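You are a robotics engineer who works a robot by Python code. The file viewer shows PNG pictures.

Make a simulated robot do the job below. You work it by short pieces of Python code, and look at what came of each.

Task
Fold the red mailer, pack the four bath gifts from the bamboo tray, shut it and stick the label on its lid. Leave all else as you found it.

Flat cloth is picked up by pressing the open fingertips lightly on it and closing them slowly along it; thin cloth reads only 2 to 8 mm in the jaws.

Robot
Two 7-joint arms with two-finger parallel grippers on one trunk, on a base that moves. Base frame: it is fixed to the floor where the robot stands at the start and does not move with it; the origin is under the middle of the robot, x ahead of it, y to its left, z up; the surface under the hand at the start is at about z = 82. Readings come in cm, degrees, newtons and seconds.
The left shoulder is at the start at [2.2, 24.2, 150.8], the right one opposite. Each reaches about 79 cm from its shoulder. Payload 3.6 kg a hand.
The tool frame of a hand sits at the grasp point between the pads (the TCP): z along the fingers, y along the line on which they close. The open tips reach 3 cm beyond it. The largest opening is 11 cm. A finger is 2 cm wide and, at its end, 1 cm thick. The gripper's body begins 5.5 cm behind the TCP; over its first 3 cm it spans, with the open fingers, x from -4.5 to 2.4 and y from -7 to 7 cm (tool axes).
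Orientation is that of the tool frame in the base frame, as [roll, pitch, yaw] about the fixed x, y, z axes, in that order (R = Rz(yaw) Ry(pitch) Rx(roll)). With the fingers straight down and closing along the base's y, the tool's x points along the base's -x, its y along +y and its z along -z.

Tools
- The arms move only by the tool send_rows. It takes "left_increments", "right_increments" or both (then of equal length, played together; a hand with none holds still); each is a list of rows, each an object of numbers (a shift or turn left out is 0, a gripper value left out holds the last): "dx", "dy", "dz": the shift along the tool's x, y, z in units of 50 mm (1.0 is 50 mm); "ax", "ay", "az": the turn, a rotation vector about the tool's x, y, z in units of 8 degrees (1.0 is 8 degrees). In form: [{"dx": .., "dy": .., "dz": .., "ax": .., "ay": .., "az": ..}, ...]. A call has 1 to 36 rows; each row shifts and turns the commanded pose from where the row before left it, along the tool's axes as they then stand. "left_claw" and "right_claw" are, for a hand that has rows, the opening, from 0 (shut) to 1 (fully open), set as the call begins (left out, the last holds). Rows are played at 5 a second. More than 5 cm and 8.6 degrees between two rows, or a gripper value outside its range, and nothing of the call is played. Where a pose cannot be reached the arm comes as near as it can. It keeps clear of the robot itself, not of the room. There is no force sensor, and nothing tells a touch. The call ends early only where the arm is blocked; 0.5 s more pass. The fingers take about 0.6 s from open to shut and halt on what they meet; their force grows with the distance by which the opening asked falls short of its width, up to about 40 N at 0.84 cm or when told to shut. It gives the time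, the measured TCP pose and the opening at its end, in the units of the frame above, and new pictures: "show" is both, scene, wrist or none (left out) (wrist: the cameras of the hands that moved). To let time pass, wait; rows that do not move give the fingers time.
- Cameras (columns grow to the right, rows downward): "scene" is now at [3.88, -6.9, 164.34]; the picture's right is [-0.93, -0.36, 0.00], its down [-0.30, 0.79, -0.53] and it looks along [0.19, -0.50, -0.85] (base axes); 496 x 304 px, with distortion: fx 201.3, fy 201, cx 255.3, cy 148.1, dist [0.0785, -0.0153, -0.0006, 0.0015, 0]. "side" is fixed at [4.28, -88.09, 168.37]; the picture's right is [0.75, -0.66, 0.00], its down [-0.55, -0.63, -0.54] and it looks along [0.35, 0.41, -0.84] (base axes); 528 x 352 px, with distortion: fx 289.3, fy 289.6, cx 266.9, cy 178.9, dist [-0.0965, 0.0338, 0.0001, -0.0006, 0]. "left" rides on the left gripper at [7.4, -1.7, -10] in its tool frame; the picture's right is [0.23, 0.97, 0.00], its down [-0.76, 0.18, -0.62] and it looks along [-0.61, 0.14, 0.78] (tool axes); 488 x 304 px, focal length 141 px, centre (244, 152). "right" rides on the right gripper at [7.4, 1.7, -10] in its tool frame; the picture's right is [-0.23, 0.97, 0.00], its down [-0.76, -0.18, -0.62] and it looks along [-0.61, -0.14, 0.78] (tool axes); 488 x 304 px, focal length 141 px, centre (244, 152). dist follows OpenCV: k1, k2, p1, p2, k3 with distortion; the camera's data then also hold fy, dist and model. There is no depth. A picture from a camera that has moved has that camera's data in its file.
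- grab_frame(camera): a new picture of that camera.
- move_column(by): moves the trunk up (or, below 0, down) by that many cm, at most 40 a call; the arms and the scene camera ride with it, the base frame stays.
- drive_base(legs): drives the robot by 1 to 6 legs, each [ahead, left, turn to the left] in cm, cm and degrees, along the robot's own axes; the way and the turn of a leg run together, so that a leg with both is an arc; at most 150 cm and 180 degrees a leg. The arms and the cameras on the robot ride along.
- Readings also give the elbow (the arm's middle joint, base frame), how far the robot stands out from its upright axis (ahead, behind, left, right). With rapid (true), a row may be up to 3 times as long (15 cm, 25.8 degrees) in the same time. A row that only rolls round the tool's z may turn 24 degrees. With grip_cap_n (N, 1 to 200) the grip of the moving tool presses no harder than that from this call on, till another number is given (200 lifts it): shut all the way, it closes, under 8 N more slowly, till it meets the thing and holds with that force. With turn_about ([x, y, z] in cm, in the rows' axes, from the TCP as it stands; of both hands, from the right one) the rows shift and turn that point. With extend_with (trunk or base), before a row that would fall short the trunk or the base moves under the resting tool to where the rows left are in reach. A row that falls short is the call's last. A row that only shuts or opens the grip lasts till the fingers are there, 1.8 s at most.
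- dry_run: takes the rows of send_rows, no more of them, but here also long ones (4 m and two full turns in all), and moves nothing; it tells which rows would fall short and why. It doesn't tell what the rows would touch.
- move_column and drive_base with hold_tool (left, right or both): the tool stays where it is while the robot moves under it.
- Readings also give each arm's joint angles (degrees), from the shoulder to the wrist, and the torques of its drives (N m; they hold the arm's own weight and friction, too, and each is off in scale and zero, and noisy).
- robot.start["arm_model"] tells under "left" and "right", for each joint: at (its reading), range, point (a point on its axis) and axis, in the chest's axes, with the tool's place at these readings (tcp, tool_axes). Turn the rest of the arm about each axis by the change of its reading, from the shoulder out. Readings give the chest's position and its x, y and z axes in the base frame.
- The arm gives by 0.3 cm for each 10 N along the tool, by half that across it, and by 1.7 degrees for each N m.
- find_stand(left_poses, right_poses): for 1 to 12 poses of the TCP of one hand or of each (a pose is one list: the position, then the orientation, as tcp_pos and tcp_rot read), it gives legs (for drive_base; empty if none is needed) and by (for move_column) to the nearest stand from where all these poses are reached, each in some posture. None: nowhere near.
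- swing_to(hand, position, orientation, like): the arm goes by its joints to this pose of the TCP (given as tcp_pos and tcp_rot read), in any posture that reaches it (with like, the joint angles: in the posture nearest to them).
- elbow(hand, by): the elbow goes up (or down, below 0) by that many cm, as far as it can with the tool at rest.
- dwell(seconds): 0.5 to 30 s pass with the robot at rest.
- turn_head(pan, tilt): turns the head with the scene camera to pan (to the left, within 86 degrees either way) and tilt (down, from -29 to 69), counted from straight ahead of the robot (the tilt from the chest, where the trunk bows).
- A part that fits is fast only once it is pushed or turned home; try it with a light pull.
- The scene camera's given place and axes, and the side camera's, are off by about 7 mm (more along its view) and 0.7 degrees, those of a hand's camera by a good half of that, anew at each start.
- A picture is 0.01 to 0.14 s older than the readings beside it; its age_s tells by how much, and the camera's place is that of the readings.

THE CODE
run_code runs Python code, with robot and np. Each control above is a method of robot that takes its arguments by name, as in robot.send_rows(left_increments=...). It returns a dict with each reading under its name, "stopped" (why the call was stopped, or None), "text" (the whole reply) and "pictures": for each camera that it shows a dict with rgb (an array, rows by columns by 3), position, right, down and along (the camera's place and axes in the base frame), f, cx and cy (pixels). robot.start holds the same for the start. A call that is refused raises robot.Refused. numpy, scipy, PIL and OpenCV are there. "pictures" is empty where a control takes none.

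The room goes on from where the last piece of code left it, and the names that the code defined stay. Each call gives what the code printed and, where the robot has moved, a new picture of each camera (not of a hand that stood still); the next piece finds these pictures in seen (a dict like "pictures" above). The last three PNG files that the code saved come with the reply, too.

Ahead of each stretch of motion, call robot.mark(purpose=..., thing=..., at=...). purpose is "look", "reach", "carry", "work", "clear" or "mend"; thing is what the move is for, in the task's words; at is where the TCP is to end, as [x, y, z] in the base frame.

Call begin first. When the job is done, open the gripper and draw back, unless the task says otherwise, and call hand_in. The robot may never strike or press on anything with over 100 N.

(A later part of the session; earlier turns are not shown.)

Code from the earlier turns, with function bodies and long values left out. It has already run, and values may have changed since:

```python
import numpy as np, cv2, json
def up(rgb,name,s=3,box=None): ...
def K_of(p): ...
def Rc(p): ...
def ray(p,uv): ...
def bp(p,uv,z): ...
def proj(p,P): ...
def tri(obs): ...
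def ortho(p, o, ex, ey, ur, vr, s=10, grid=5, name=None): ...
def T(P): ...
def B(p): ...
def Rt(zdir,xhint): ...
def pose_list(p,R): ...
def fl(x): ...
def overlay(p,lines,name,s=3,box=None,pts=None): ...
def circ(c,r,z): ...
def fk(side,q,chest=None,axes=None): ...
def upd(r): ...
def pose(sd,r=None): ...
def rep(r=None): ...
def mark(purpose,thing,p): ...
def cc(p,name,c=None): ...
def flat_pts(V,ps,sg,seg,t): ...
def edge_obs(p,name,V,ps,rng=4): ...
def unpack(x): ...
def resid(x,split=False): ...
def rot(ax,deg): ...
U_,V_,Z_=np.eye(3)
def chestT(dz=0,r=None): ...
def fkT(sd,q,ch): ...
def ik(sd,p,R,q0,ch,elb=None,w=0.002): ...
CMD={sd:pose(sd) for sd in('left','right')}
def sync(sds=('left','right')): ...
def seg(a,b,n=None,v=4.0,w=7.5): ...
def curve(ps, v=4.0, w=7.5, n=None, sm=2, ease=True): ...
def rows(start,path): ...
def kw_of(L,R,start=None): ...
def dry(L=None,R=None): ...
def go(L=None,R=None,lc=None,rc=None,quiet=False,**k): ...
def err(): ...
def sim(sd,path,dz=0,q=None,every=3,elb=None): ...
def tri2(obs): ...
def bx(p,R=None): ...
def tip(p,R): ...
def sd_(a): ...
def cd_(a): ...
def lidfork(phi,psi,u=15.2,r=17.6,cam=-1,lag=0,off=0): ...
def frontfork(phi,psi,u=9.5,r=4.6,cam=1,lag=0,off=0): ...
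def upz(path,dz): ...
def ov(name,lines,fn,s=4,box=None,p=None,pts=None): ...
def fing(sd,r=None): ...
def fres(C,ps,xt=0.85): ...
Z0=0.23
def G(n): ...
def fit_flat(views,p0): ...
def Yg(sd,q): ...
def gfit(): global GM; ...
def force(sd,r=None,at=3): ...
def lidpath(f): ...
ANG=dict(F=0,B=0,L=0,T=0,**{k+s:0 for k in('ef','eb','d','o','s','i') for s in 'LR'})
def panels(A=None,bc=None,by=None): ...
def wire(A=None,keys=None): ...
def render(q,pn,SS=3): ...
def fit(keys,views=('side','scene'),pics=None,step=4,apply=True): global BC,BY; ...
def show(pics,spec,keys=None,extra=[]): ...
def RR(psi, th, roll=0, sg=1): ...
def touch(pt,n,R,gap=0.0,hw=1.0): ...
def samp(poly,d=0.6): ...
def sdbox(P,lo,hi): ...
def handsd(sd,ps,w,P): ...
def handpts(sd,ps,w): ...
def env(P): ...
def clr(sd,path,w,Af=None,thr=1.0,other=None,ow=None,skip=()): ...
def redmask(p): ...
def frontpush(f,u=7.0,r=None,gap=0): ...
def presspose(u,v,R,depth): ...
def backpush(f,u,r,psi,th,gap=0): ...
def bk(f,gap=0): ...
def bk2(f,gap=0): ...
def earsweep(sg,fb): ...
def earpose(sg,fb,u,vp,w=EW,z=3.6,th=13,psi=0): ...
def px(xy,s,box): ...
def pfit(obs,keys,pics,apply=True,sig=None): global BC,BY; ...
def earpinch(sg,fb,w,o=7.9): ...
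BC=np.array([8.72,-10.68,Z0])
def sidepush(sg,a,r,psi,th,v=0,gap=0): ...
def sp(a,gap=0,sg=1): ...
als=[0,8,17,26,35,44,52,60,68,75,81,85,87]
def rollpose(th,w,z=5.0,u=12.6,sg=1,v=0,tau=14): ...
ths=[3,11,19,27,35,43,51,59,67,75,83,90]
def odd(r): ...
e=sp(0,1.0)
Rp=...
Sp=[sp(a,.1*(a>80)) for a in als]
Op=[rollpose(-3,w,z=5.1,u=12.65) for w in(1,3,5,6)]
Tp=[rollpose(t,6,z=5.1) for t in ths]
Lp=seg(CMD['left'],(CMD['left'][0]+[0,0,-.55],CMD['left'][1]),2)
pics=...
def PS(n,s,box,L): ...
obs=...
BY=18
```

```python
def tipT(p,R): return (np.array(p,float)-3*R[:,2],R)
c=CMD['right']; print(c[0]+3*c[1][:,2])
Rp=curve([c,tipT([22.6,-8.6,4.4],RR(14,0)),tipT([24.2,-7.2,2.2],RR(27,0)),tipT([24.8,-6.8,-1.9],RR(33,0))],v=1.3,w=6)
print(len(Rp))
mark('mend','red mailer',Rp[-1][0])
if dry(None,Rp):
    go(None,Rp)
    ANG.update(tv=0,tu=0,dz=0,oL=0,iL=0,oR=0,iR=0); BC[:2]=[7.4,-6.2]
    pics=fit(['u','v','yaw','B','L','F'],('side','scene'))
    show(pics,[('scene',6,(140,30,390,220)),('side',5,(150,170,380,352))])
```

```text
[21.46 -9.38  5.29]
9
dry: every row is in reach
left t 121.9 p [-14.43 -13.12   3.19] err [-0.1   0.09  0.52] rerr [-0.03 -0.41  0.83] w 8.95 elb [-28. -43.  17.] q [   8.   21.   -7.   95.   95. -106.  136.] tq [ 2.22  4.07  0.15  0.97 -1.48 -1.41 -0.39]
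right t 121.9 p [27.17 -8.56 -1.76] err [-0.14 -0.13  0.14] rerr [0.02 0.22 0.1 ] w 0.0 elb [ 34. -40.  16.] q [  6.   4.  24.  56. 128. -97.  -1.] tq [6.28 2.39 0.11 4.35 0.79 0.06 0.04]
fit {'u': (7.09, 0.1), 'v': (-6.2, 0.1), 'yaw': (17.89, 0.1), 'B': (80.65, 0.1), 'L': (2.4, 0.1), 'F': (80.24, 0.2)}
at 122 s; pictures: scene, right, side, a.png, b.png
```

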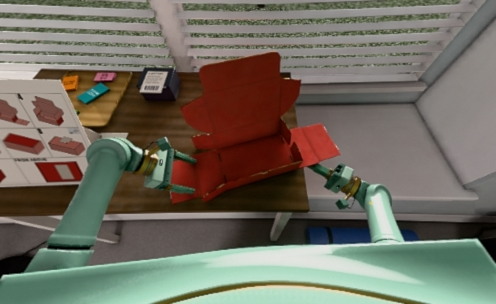

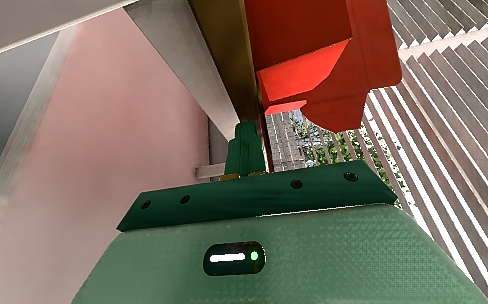

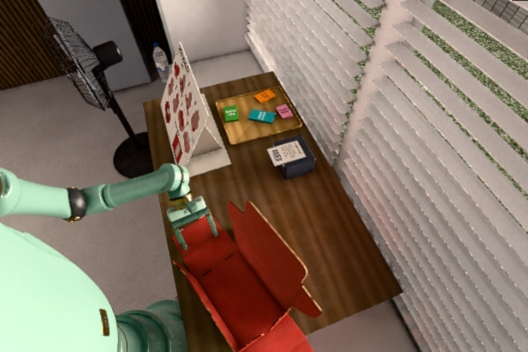

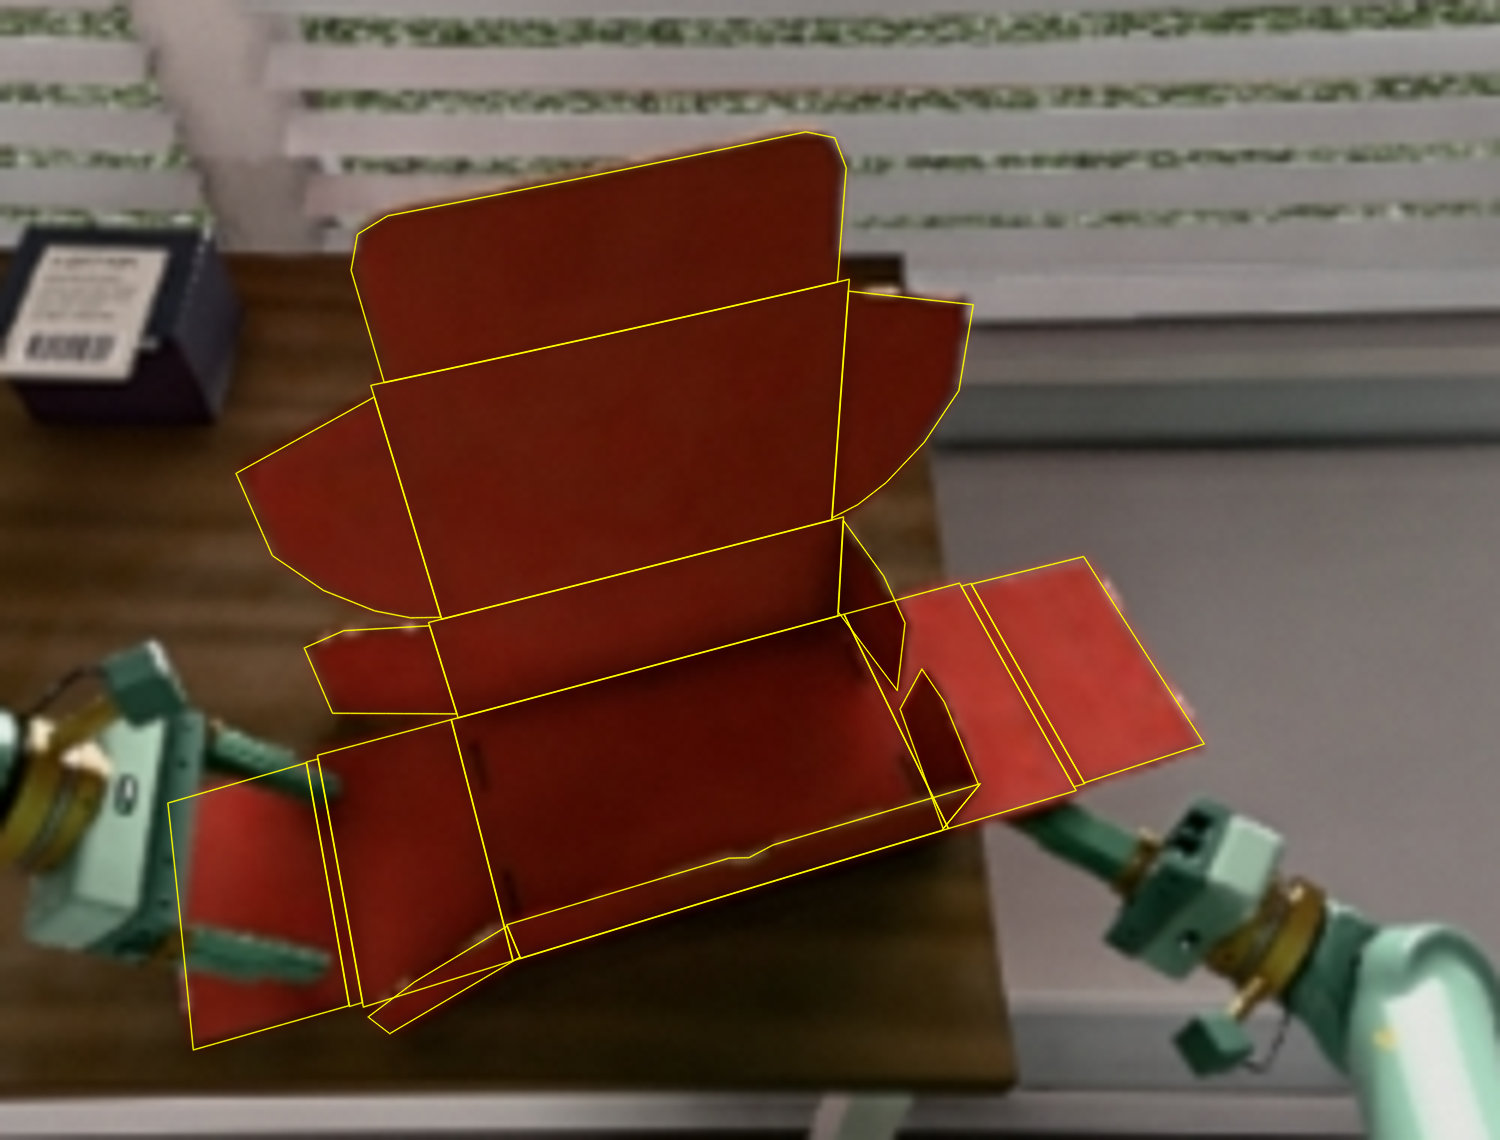

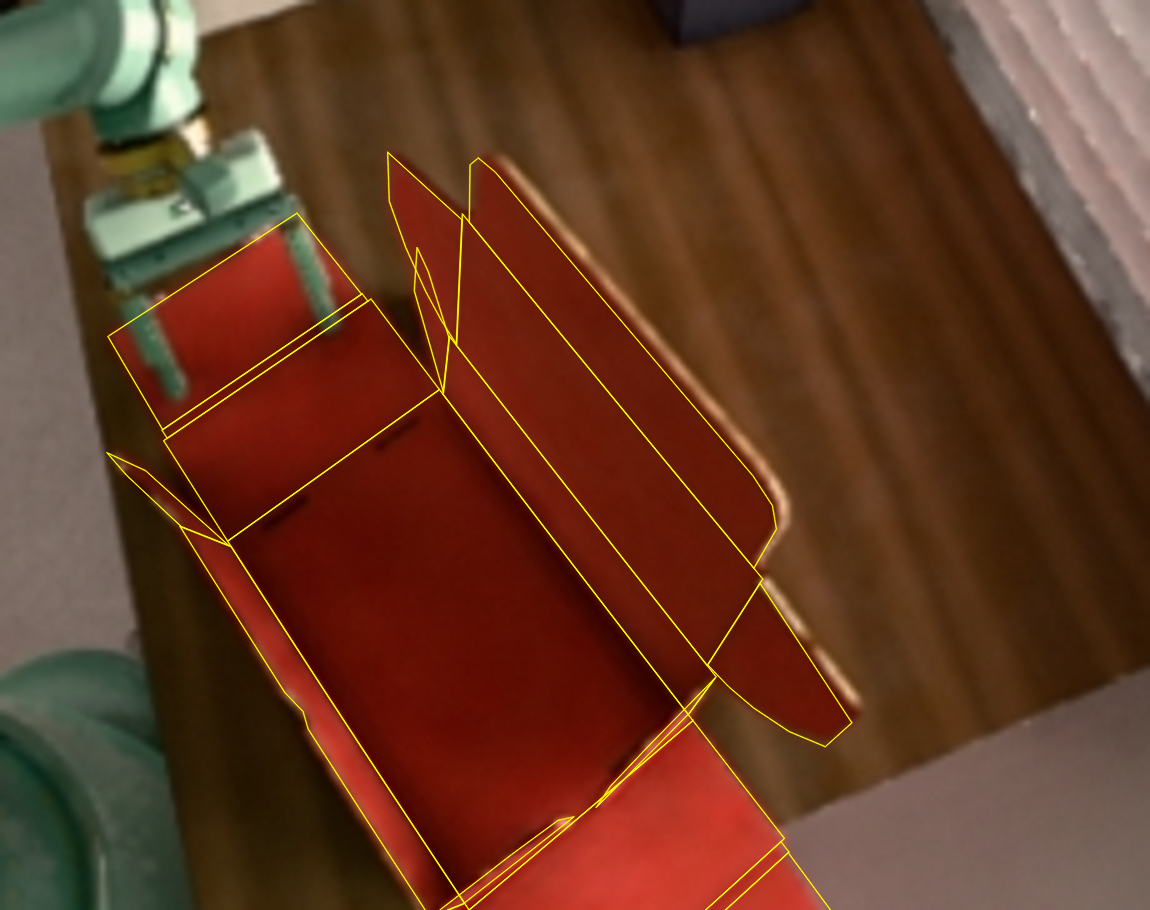

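```python
ANG.update(ebR=85,efR=87.5,F=80.5,B=80.7,L=1.5)
def frontgrip(u,z,th,w=0,vw=-7.75): return tip([u,vw+w/2,z],RR(0,th,90,-1))
c0=CMD['left']
g=frontgrip(-6.5,3.0,70,vw=-8.0)
Lp=curve([c0,(c0[0]+[-1,0,5],c0[1]),tip([-19,-4.5,11],RR(-6,58,90,-1)),tip([-9,-8,11.5],g[1]@np.eye(3) if 0 else RR(0,68,90,-1)),g],v=3.8)
print(len(Lp)); clr('left',Lp,6,thr=.8); dry(Lp); q=sim('left',Lp,every=4)
old=(BC.copy(),BY); BC=np.array([7.6,-11,Z0]); BY=2.0
g2=frontgrip(-6.5,3.0,70,vw=-8.0); h=frontgrip(-6.5,0.17-.7,80,11,vw=-7.95)
dry(Lp[1::2]+[g,g2,h]); q=sim('left',[g2,h],q=q,every=1); clr('left',[(h[0]+[0,0,.7],h[1])],11,lambda i:dict(F=89),other=[rollpose(90,6,z=5.1)],ow=6)
clr('right',[rollpose(t,6,z=5.1) for t in ths]+[rollpose(90,1,z=2)],6,lambda i:dict(oR=90),other=[h],ow=11,skip=('oR','iR','sR','ebR','efR'))
BC,BY=old
```

```text
10
dry: left hand would fall short: row 5, 6, 7, 8 (row 5: joint 7 at its end (1 is at the shoulder); short by 2.8 cm and 4.0 degrees; another posture of the arm reaches the last pose; with extend_with the robot looks for a place from which the rows are in reach)
0 [-14.7 -13.2   4.3] q [   8.   23.   -8.   98.   97. -107.  138.] e 0.00 elb [-29. -43.  18.] wr [-27. -14.  19.]
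4 [ -7.9 -16.6  13.8] q [   3.  -20.    7.  127.   86. -164.  172.] e 0.99 elb [ -7. -44.  17.] wr [-17. -20.  29.]
8 [  1.9 -16.3   7.7] q [   1.  -16.  -17.  113.   50. -132.  168.] e 0.00 elb [ -8. -46.  16.] wr [ -4. -18.  25.]
9 [  2.4 -16.1   6. ] q [   1.  -14.  -18.  110.   48. -127.  167.] e 0.00 elb [ -9. -46.  16.] wr [ -4. -18.  24.]
dry: left hand would fall short: row 3, 4, 5, 6, 7 (row 3: joint 7 at its end (1 is at the shoulder); short by 6.1 cm and 7.0 degrees; another posture of the arm reaches the last pose; with extend_with the robot looks for a place from which the rows are in reach)
0 [  0.4 -19.3   6. ] q [  -1.  -11.  -17.  115.   60. -138.  159.] e 0.00 elb [-10. -47.  16.] wr [ -6. -19.  24.]
1 [  0.7 -13.7   2.7] q [  11.   -9.  -22.   97.   50. -129.  158.] e 0.00 elb [-12. -41.  16.] wr [ -3. -14.  21.]
0 [  0.7 -13.7   3.4] fing/base 0.1, fing/F 0.0, body/F 0.3, table 0.2, OTHER 1.9
11 [ 17.2 -11.4   8.2] OTHER 1.8
at 122 s; pictures: scene, side
```

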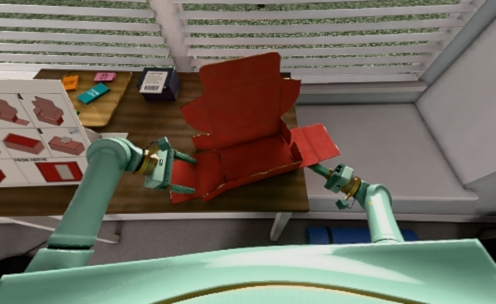

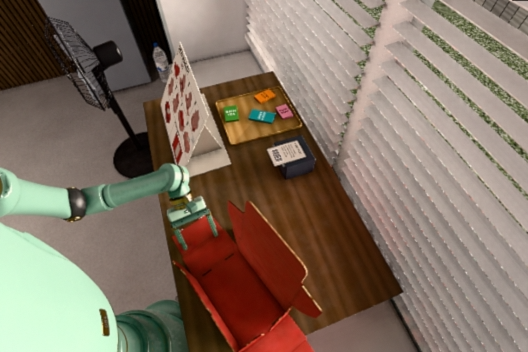

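```python
def frontgrip(u,z,th,w=0,vw=-7.75): return tip([u,vw+w/2,z],RR(0,th,-90,-1))
g=frontgrip(-5.5,3.0,70,vw=-8.0)
Lp=curve([c0,(c0[0]+[0,0,5],rot(c0[1][:,2],0)@c0[1]@rot(Z_,0)),tip([-20,-3,13],RR(-5,60,20,-1)),tip([-13,-6,13],RR(0,66,-45,-1)),tip([-8,-8,11.5],RR(0,70,-90,-1)),g],v=3.8,w=8.4)
print(len(Lp)); clr('left',Lp,6,thr=.8); dry(Lp); q=sim('left',Lp,every=5)
BC=np.array([7.6,-11,Z0]); BY=2.0
g2=frontgrip(-5.5,3.0,70,vw=-8.0); h=frontgrip(-5.5,0.17-.7,81,11,vw=-7.95)
dry(Lp[1::2]+[g,g2,h]); q=sim('left',[g2,h],q=q,every=1); clr('left',[(h[0]+[0,0,.7],h[1])],11,lambda i:dict(F=89),other=[rollpose(90,6,z=5.1)],ow=6)
clr('right',[rollpose(t,6,z=5.1) for t in ths]+[rollpose(90,1,z=2)],6,lambda i:dict(oR=90),other=[h],ow=11,skip=('oR','iR','sR','ebR','efR'))
BC,BY=old
```

```text
24
dry: every row is in reach
0 [-14.3 -13.2   4.5] q [   8.   22.   -8.   98.   96. -107.  139.] e 0.00 elb [-29. -43.  18.] wr [-27. -14.  19.]
5 [-13.2 -14.6  12.6] q [  11.   29.  -12.  116.  101. -118.  125.] e 0.00 elb [-32. -42.  19.] wr [-24. -16.  28.]
10 [-10.2 -15.7  15.6] q [  15.   27.  -18.  125.  100. -126.  101.] e 0.00 elb [-31. -40.  19.] wr [-19. -18.  32.]
15 [ -5.1 -16.2  15.8] q [  19.   21.  -28.  127.   94. -133.   72.] e 0.00 elb [-27. -38.  18.] wr [-13. -18.  33.]
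20 [  0.3 -16.5  14. ] q [  21.   13.  -37.  122.   85. -135.   35.] e 0.00 elb [-23. -37.  17.] wr [ -6. -18.  32.]
23 [  3.3 -15.8   6. ] q [  17.   11.  -42.  109.   64. -113.   11.] e 0.00 elb [-21. -39.  16.] wr [ -3. -18.  24.]
dry: every row is in reach
0 [  1.4 -19.2   6. ] q [  16.   17.  -44.  114.   73. -116.   -1.] e 0.00 elb [-25. -40.  17.] wr [ -5. -19.  24.]
1 [  1.7 -13.7   2.7] q [  25.   10.  -47.   96.   68. -118.   -2.] e 0.00 elb [-21. -35.  18.] wr [ -1. -14.  21.]
0 [  1.7 -13.7   3.4] fing/base 0.1, fing/F 0.0, body/F 0.4, table 0.3
at 122 s; pictures: scene, side
```

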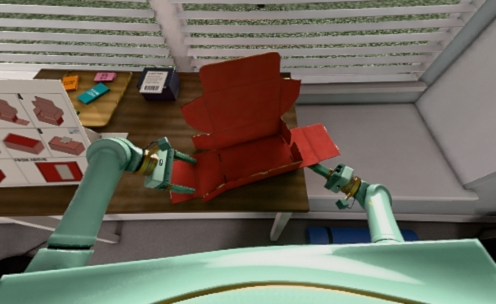

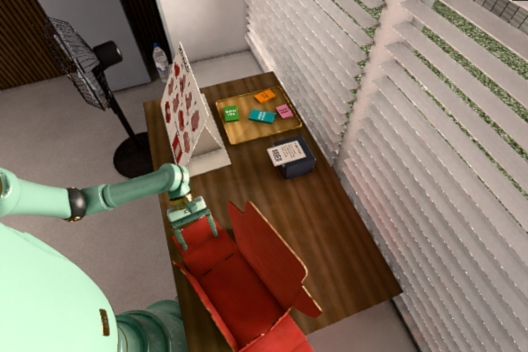

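```python
g=frontgrip(-5.5,3.0,70,vw=-7.8); Lp=Lp[:-2]+seg(Lp[-3],g,2)
mark('mend','red mailer',g[0])
ok=go(Lp,None,lc=0.55) and go([g],None,lc=0)
KS=np.array([[0,6.4,55,0,-4.3],[20,6.3,55,0,-4.2],[40,6.1,48,0,-3.6],[62,5.7,27,0,-2.0],[88,5.2,3,0,0]])
if ok:
    rel=lambda ps:(rot(Z_,-BY)@(ps[0]-BC),rot(Z_,-BY)@ps[1])
    r0=rel(CMD['right']); r1=rel(sp(0,1.0)); l0=rel(g); Lp=[];Rp=[]
    for t,rr in zip((.06,.2,.38,.58,.77,.92,1),seg(r0,r1,7)):
        BC=old[0]+t*(np.array([7.6,-11,Z0])-old[0]); BY=old[1]+t*(2-old[1]); Lp.append(bx(*l0)); Rp.append(bx(*rr))
    print([round(env(handpts('right',p,0))['table'],1) for p in Rp])
    mark('carry','red mailer',Lp[-1][0])
    if dry(Lp,Rp): go(Lp,Rp)
    ANG['F']=90
    pics=fit(['u','v','yaw','B'],('side','scene'))
    show(pics,[('scene',6,(140,50,390,240))])
```

```text
left t 127.2 p [  3.23 -15.67   5.98] err [-0.05 -0.04 -0.07] rerr [-0.21  0.35 -0.32] w 6.11 elb [-20. -39.  16.] q [  16.    9.  -40.  108.   64. -115.    9.] tq [ 7.14 -2.33  2.07  5.93  0.21  0.32  0.03]
right t 127.2 p [27.14 -8.36 -1.79] err [-0.18  0.07  0.11] rerr [0.02 0.22 0.1 ] w 0.0 elb [ 34. -40.  16.] q [  6.   4.  24.  56. 128. -97.  -2.] tq [ 7.16  2.93  0.48  4.28  0.95 -0.06 -0.04]
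left t 127.7 p [  3.26 -15.68   5.97] err [-0.02 -0.05 -0.08] rerr [-0.21  0.35 -0.32] w 0.28 elb [-20. -39.  16.] q [  16.    9.  -40.  108.   64. -115.    9.] tq [ 8.24 -3.01  2.31  5.72  0.28  0.2   0.11]
right t 127.7 p [27.15 -8.36 -1.79] err [-0.17  0.08  0.11] rerr [0.02 0.22 0.1 ] w 0.0 elb [ 34. -40.  16.] q [  6.   4.  24.  56. 128. -97.  -2.] tq [6.63 2.85 0.42 4.56 0.86 0.02 0.  ]
[np.float64(1.5), np.float64(1.7), np.float64(1.9), np.float64(2.1), np.float64(2.3), np.float64(2.4), np.float64(2.6)]
dry: every row is in reach
left t 129.9 p [  1.4  -19.     5.92] err [ 0.05  0.02 -0.13] rerr [-0.1   0.3   0.17] w 0.23 elb [-23. -40.  16.] q [  14.   14.  -41.  113.   72. -118.   -2.] tq [ 6.84 -1.67  2.42  5.91  0.35  0.33  0.01]
right t 129.9 p [ 28.   -17.06  -1.8 ] err [-0.14 -0.01  0.23] rerr [-0.14  0.02  0.  ] w 0.0 elb [ 31. -53.  16.] q [-17.  -4.  23.  78. 134. -76. -15.] tq [ 0.91  0.56  0.48  4.98  0.83 -0.3   0.04]
fit {'u': (7.51, 0.1), 'v': (-10.95, 0.1), 'yaw': (2.27, 0.1), 'B': (79.17, 0.1)}
at 130 s; pictures: scene, right, left, side, a.png
```

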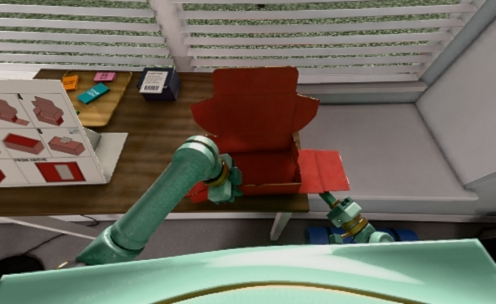

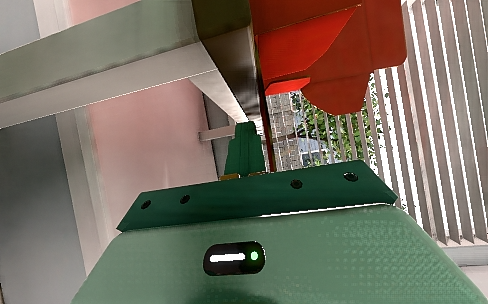

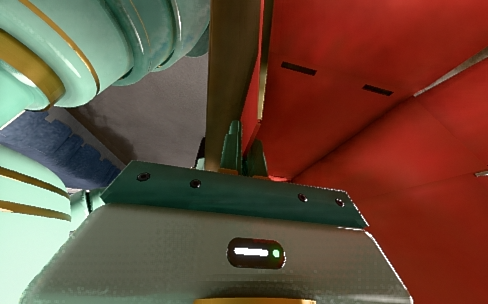

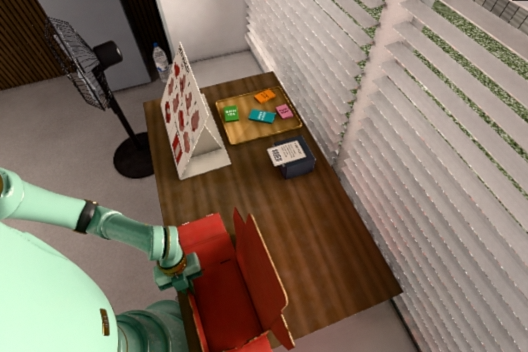

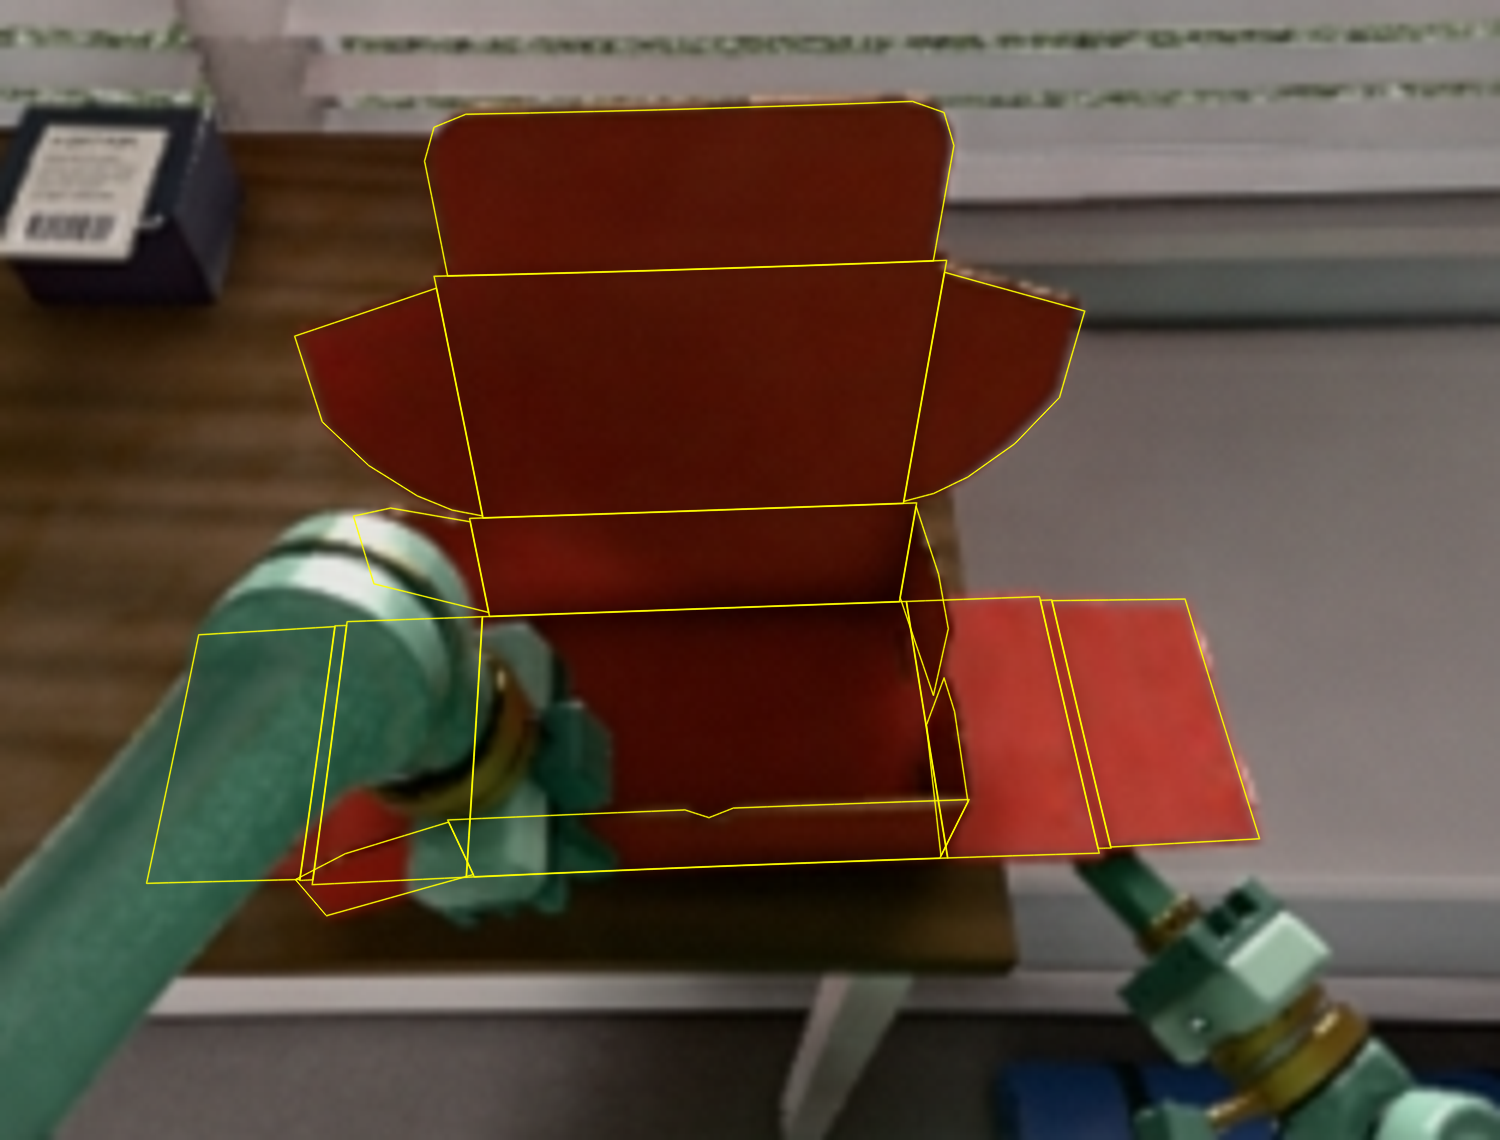

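```python
Rh=rot(U_,-2.5)@RR(0,81,-90,-1); h=tip([-5.5,-8.1+5.5,0.17+.24-.7],Rh)
pre=(h[0]+[0,0,1.6],h[1])
Lp=[CMD['left']]+curve([CMD['left'],pre],v=2,w=4)+seg(pre,h,3)
mark('mend','red mailer',h[0])
ok=go(Lp,None,lc=1.0); print(force('left'))
if ok and force('left')[2]>10:
    Sp=[sp(a) for a in(0,7,15,23,31,39,45)]
    mark('work','red mailer right side wall',Sp[-1][0])
    go(None,Sp); print(force('left'),force('right'))
    ANG.update(oR=45)
pics={n:G(n) for n in('side','scene','right','left')}
show(pics,[('scene',7,(170,90,370,230)),('right',2.5,None),('left',2.5,None)])
```

```text
left t 132.5 p [  1.76 -13.62   3.47] err [0.11 0.03 0.57] rerr [1.11 0.24 0.1 ] w 10.89 elb [-20. -35.  18.] q [  25.    8.  -45.   96.   70. -122.   -0.] tq [ 4.71 -0.22  1.07  1.11  0.32  0.18 -0.01]
right t 132.5 p [ 27.95 -17.21  -1.91] err [-0.19 -0.16  0.12] rerr [-0.14  0.02  0.1 ] w 0.0 elb [ 31. -53.  16.] q [-17.  -4.  23.  78. 134. -76. -15.] tq [ 1.76  1.64  0.1   4.79  0.73 -0.22 -0.03]
[-2.01  0.89 15.09]
left t 134.3 p [  1.86 -13.46   3.56] err [0.21 0.2  0.66] rerr [1.61 0.16 0.08] w 10.96 elb [-20. -35.  18.] q [  25.    8.  -45.   96.   70. -122.   -0.] tq [ 4.11 -0.34  0.79  0.67  0.62 -0.14  0.1 ]
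right t 134.3 p [ 27.17 -15.43   3.46] err [-0.1   0.03  0.05] rerr [-0.26 -0.3  -0.05] w 0.0 elb [ 35. -53.  16.] q [-18.   4.  17.  90. 131. -76.  -1.] tq [ 3.53  1.88  1.06  6.26  1.48 -0.07  0.03]
[-0.97  3.21 14.6 ] [-0.52  0.93 -4.33]
at 134 s; pictures: scene, right, left, side, a.png, b.png, c.png
```

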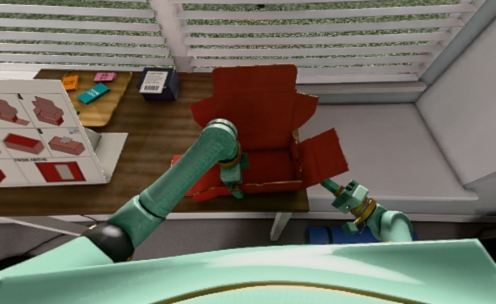

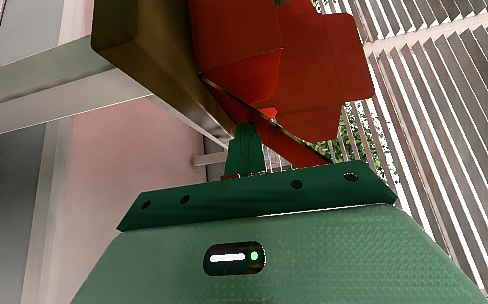

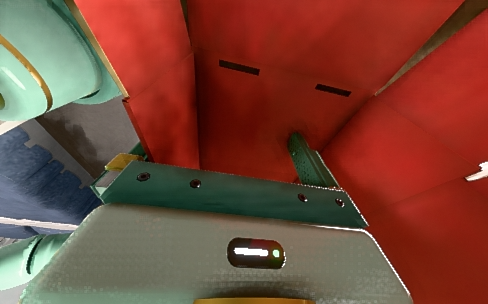

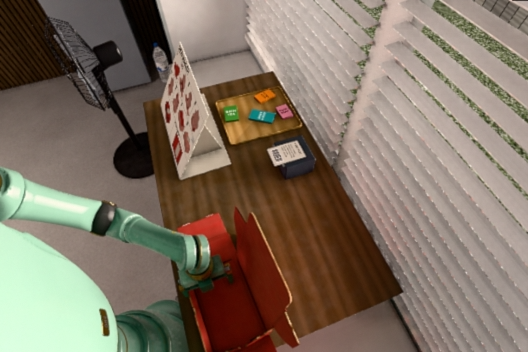

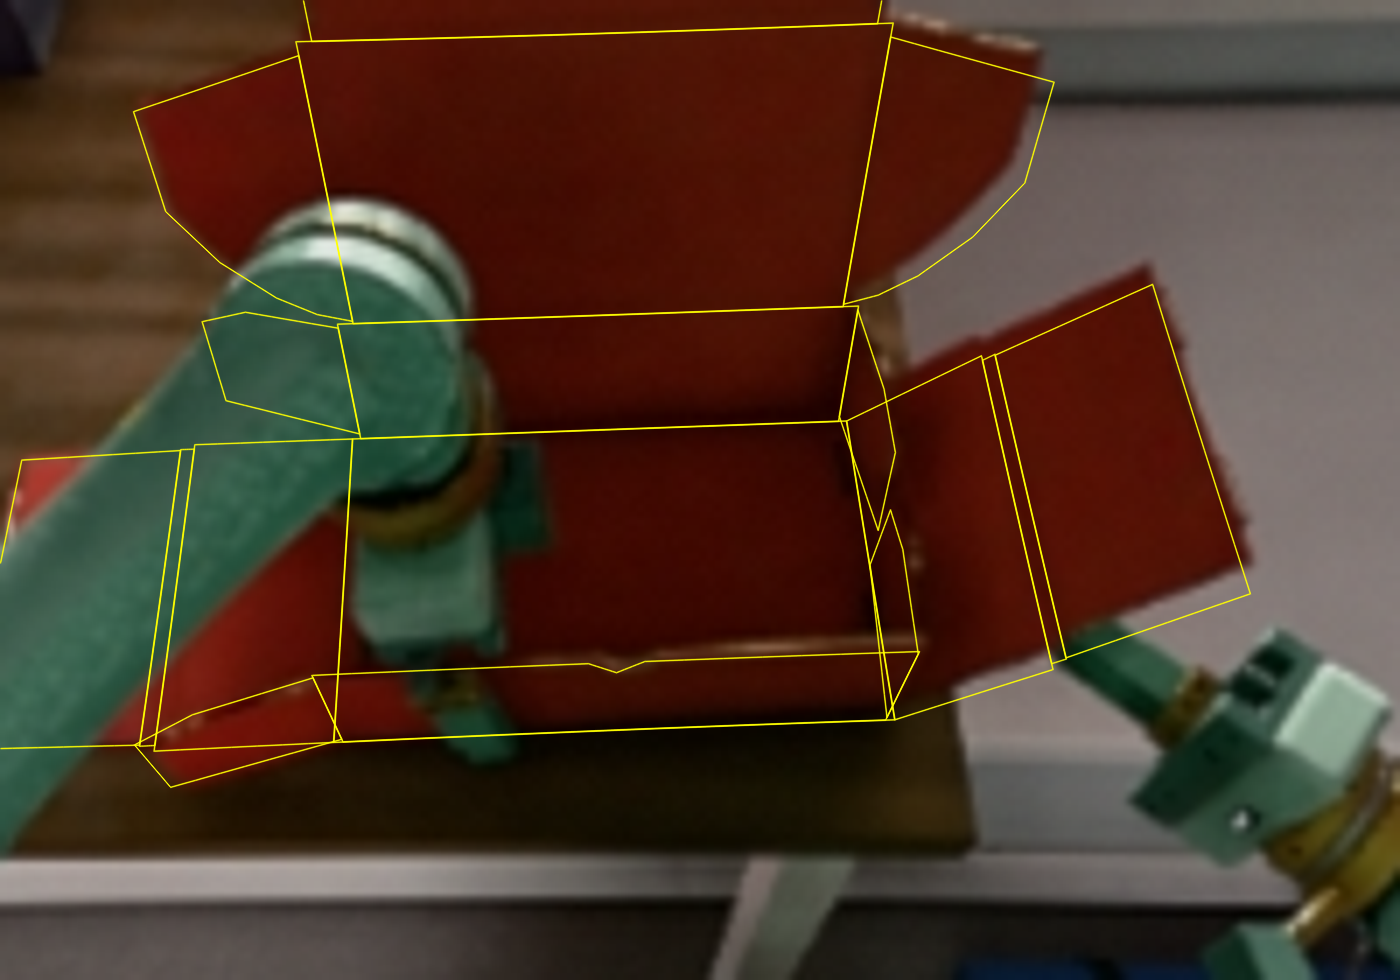

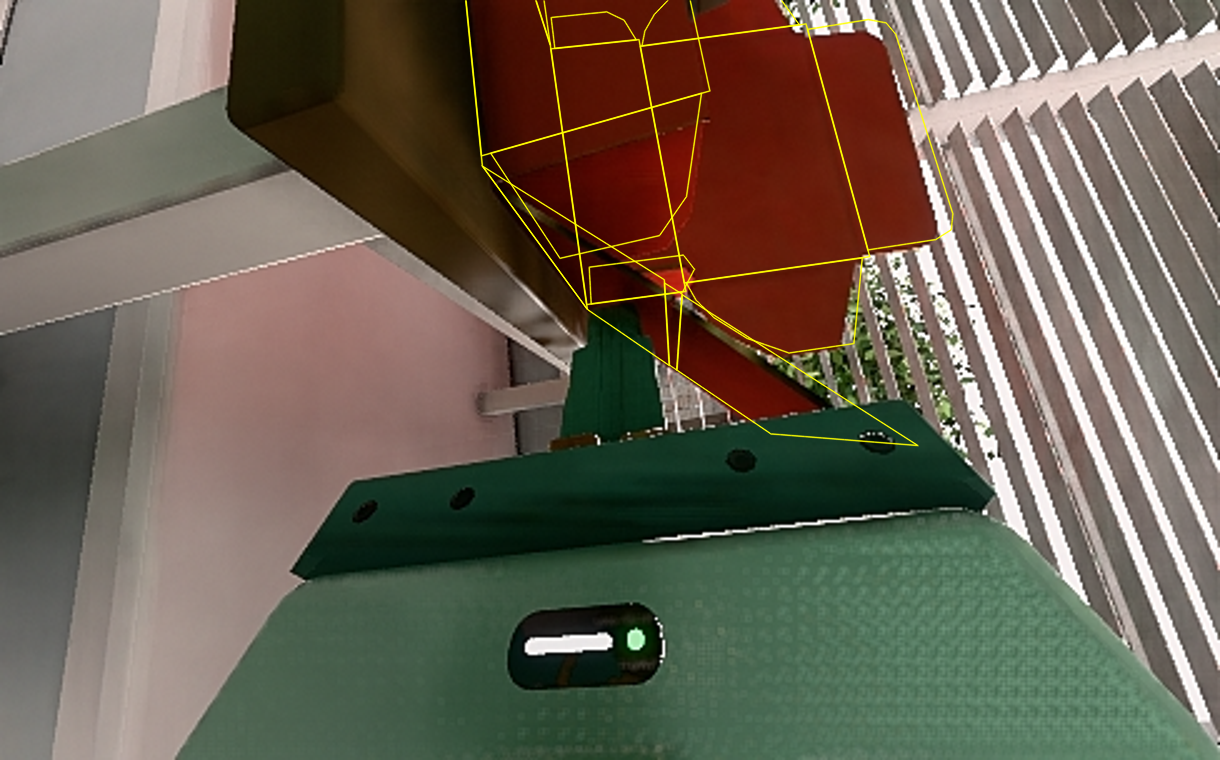

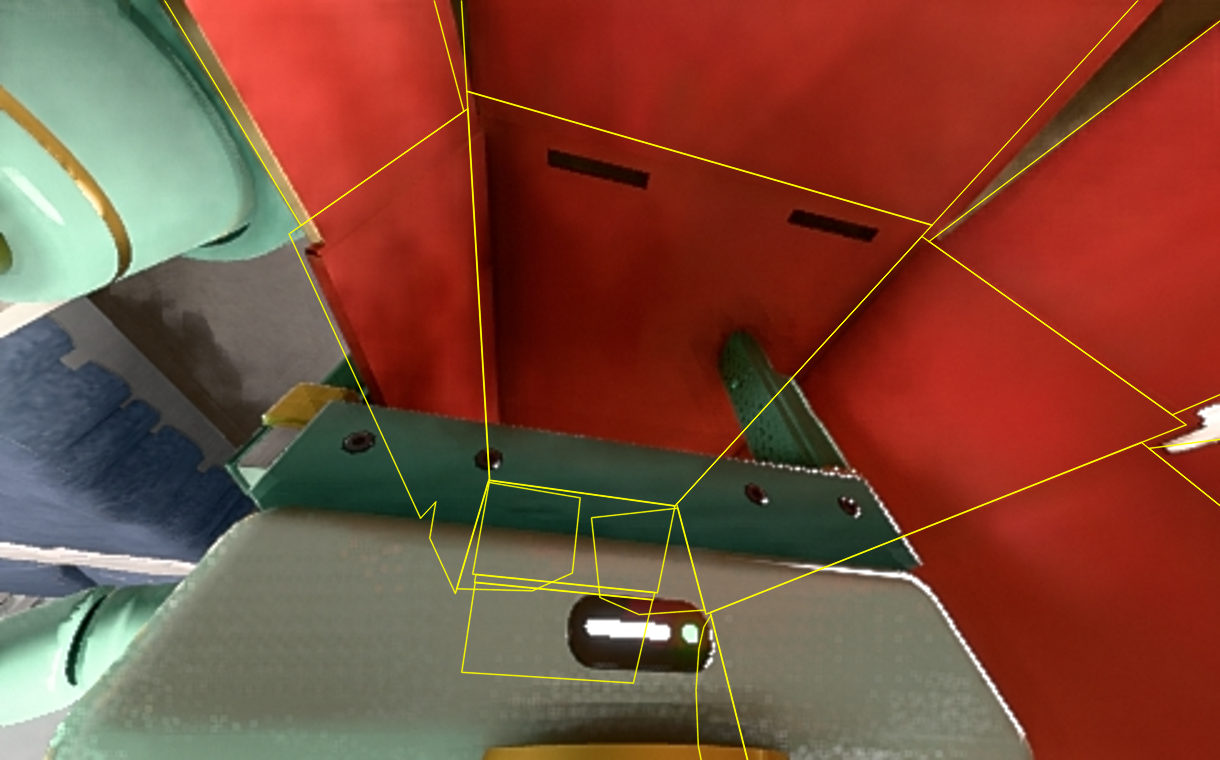

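```python
names=['upd','pose','rep','err','odd','sync','mark','seg','curve','dry','go','sim','force','RR','Rt','bx','tip','tipT','touch','presspose','earpose','earsweep','earpinch','sidepush','sp','rollpose','frontgrip','panels','wire','clr','handpts','env','G','cc','proj','bp','tri','tri2','ortho','up','ov','show','fit','pfit','PS','px','pose_list','ik']
pics={n:G(n) for n in ['side','scene','left','right']}
up(pics['side']['rgb'],'a.png',2.2); up(pics['scene']['rgb'],'b.png',2.4)
im=np.vstack([pics['left']['rgb'],pics['right']['rgb']]); up(im,'c.png',2)
rep(); print(force('left'),force('right')); print(ths if 'ths' in globals() else None)
```

```text
t 134.3 stopped None robot [  7.59 -50.36] -17.3 chest z 128.35
left [  1.86 -13.46   3.56] z [ 0.16 -0.01 -0.99] x [-0.99 -0.04 -0.15] w 10.96 elb [-20.33 -34.73  17.78] q [24.9, 8.3, -45.3, 95.8, 69.7, -121.7, -0.5]
right [ 27.17 -15.43   3.46] z [-0.75  0.66 -0.01] x [-0.66 -0.75  0.  ] w 0.0 elb [ 34.84 -53.21  16.43] q [-17.8, 3.7, 16.6, 89.5, 131.1, -76.3, -1.2]
[-0.97  3.21 14.6 ] [-0.52  0.93 -4.33]
[3, 11, 19, 27, 35, 43, 51, 59, 67, 75, 83, 90]
at 134 s; pictures: a.png, b.png, c.png
```

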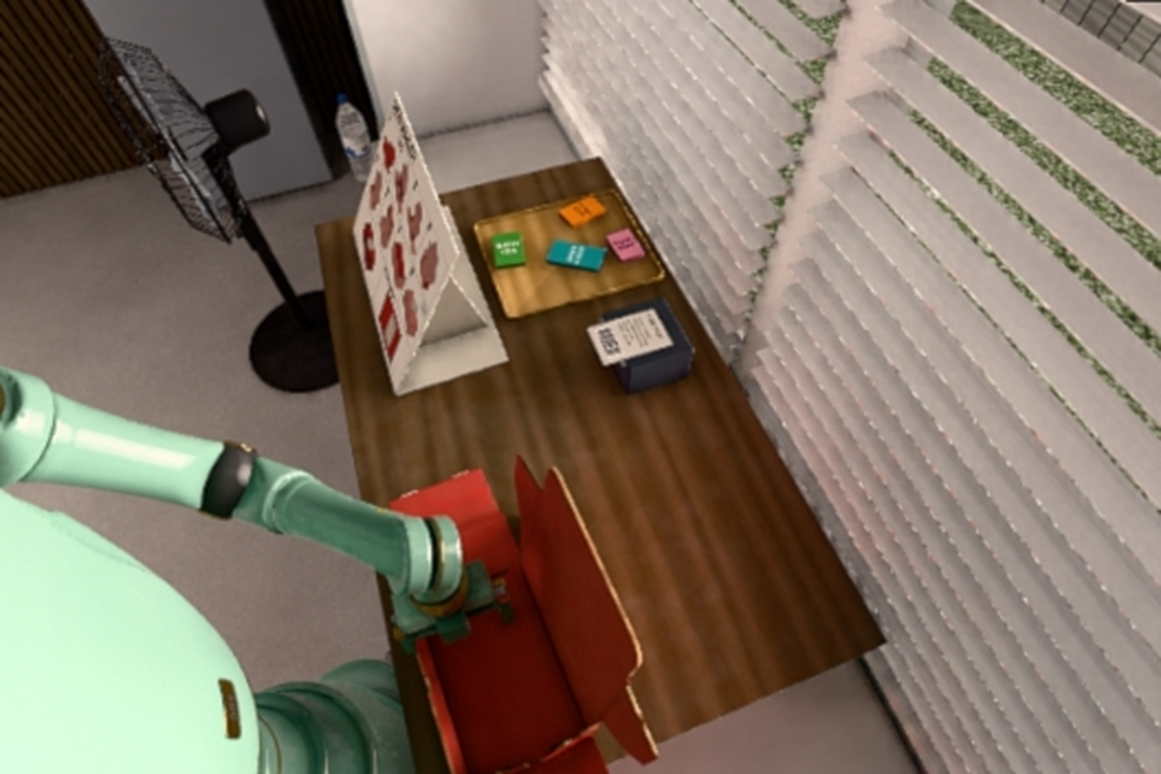

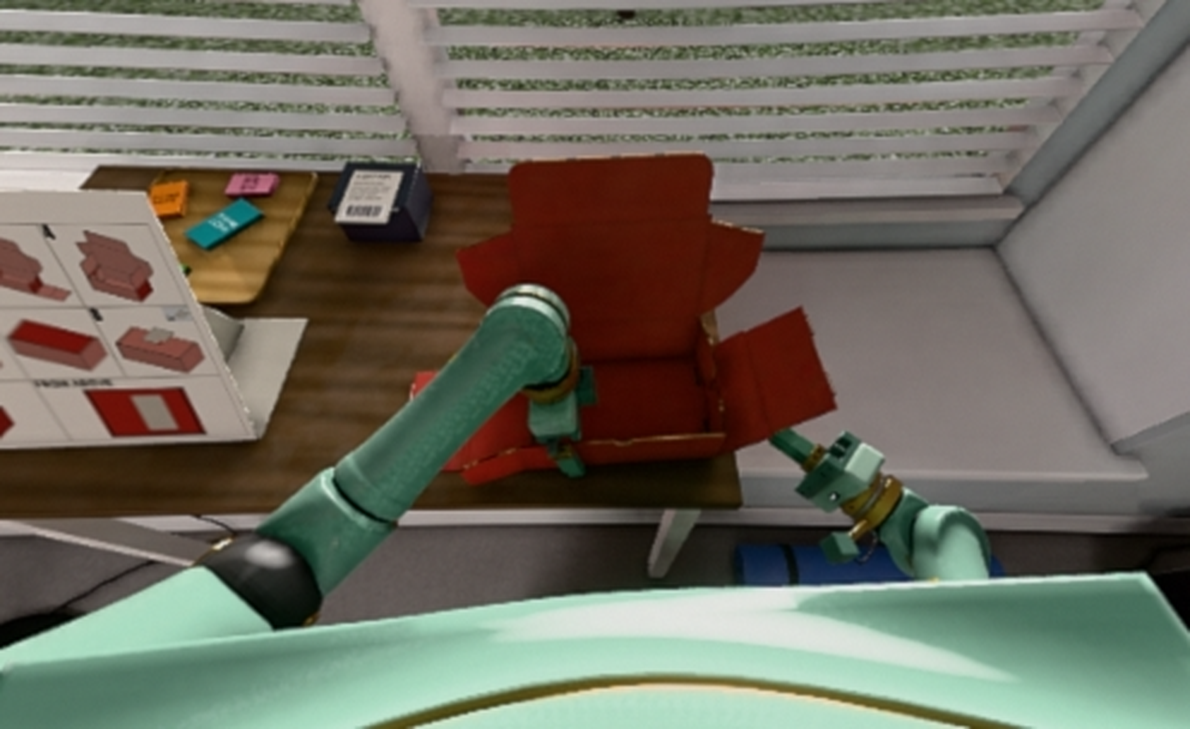

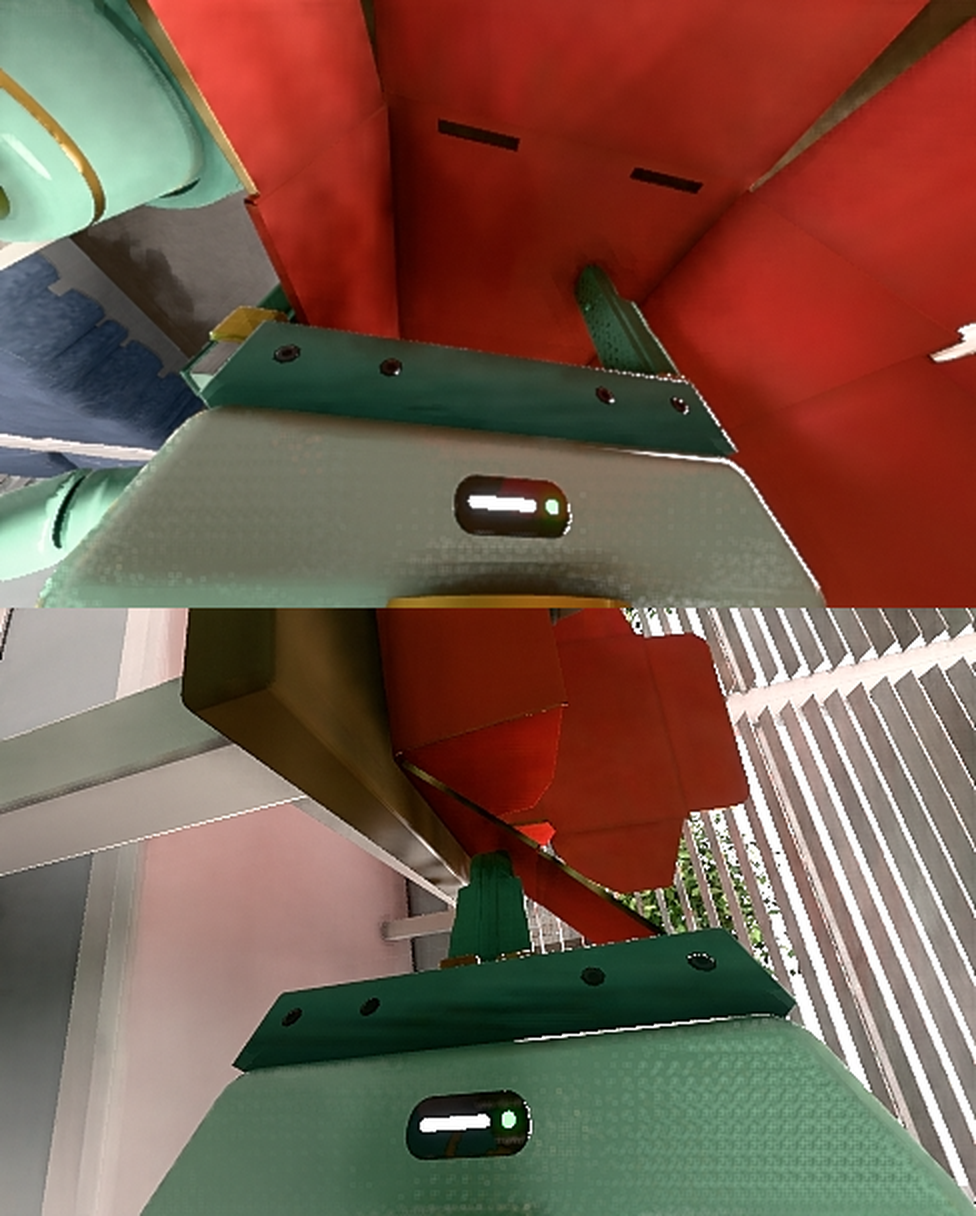

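```python
show(pics,[('scene',6,(160,50,360,210)),('right',4,(150,0,420,170)),('left',3,(80,0,440,200))])
```

```text
at 134 s; pictures: a.png, b.png, c.png
```

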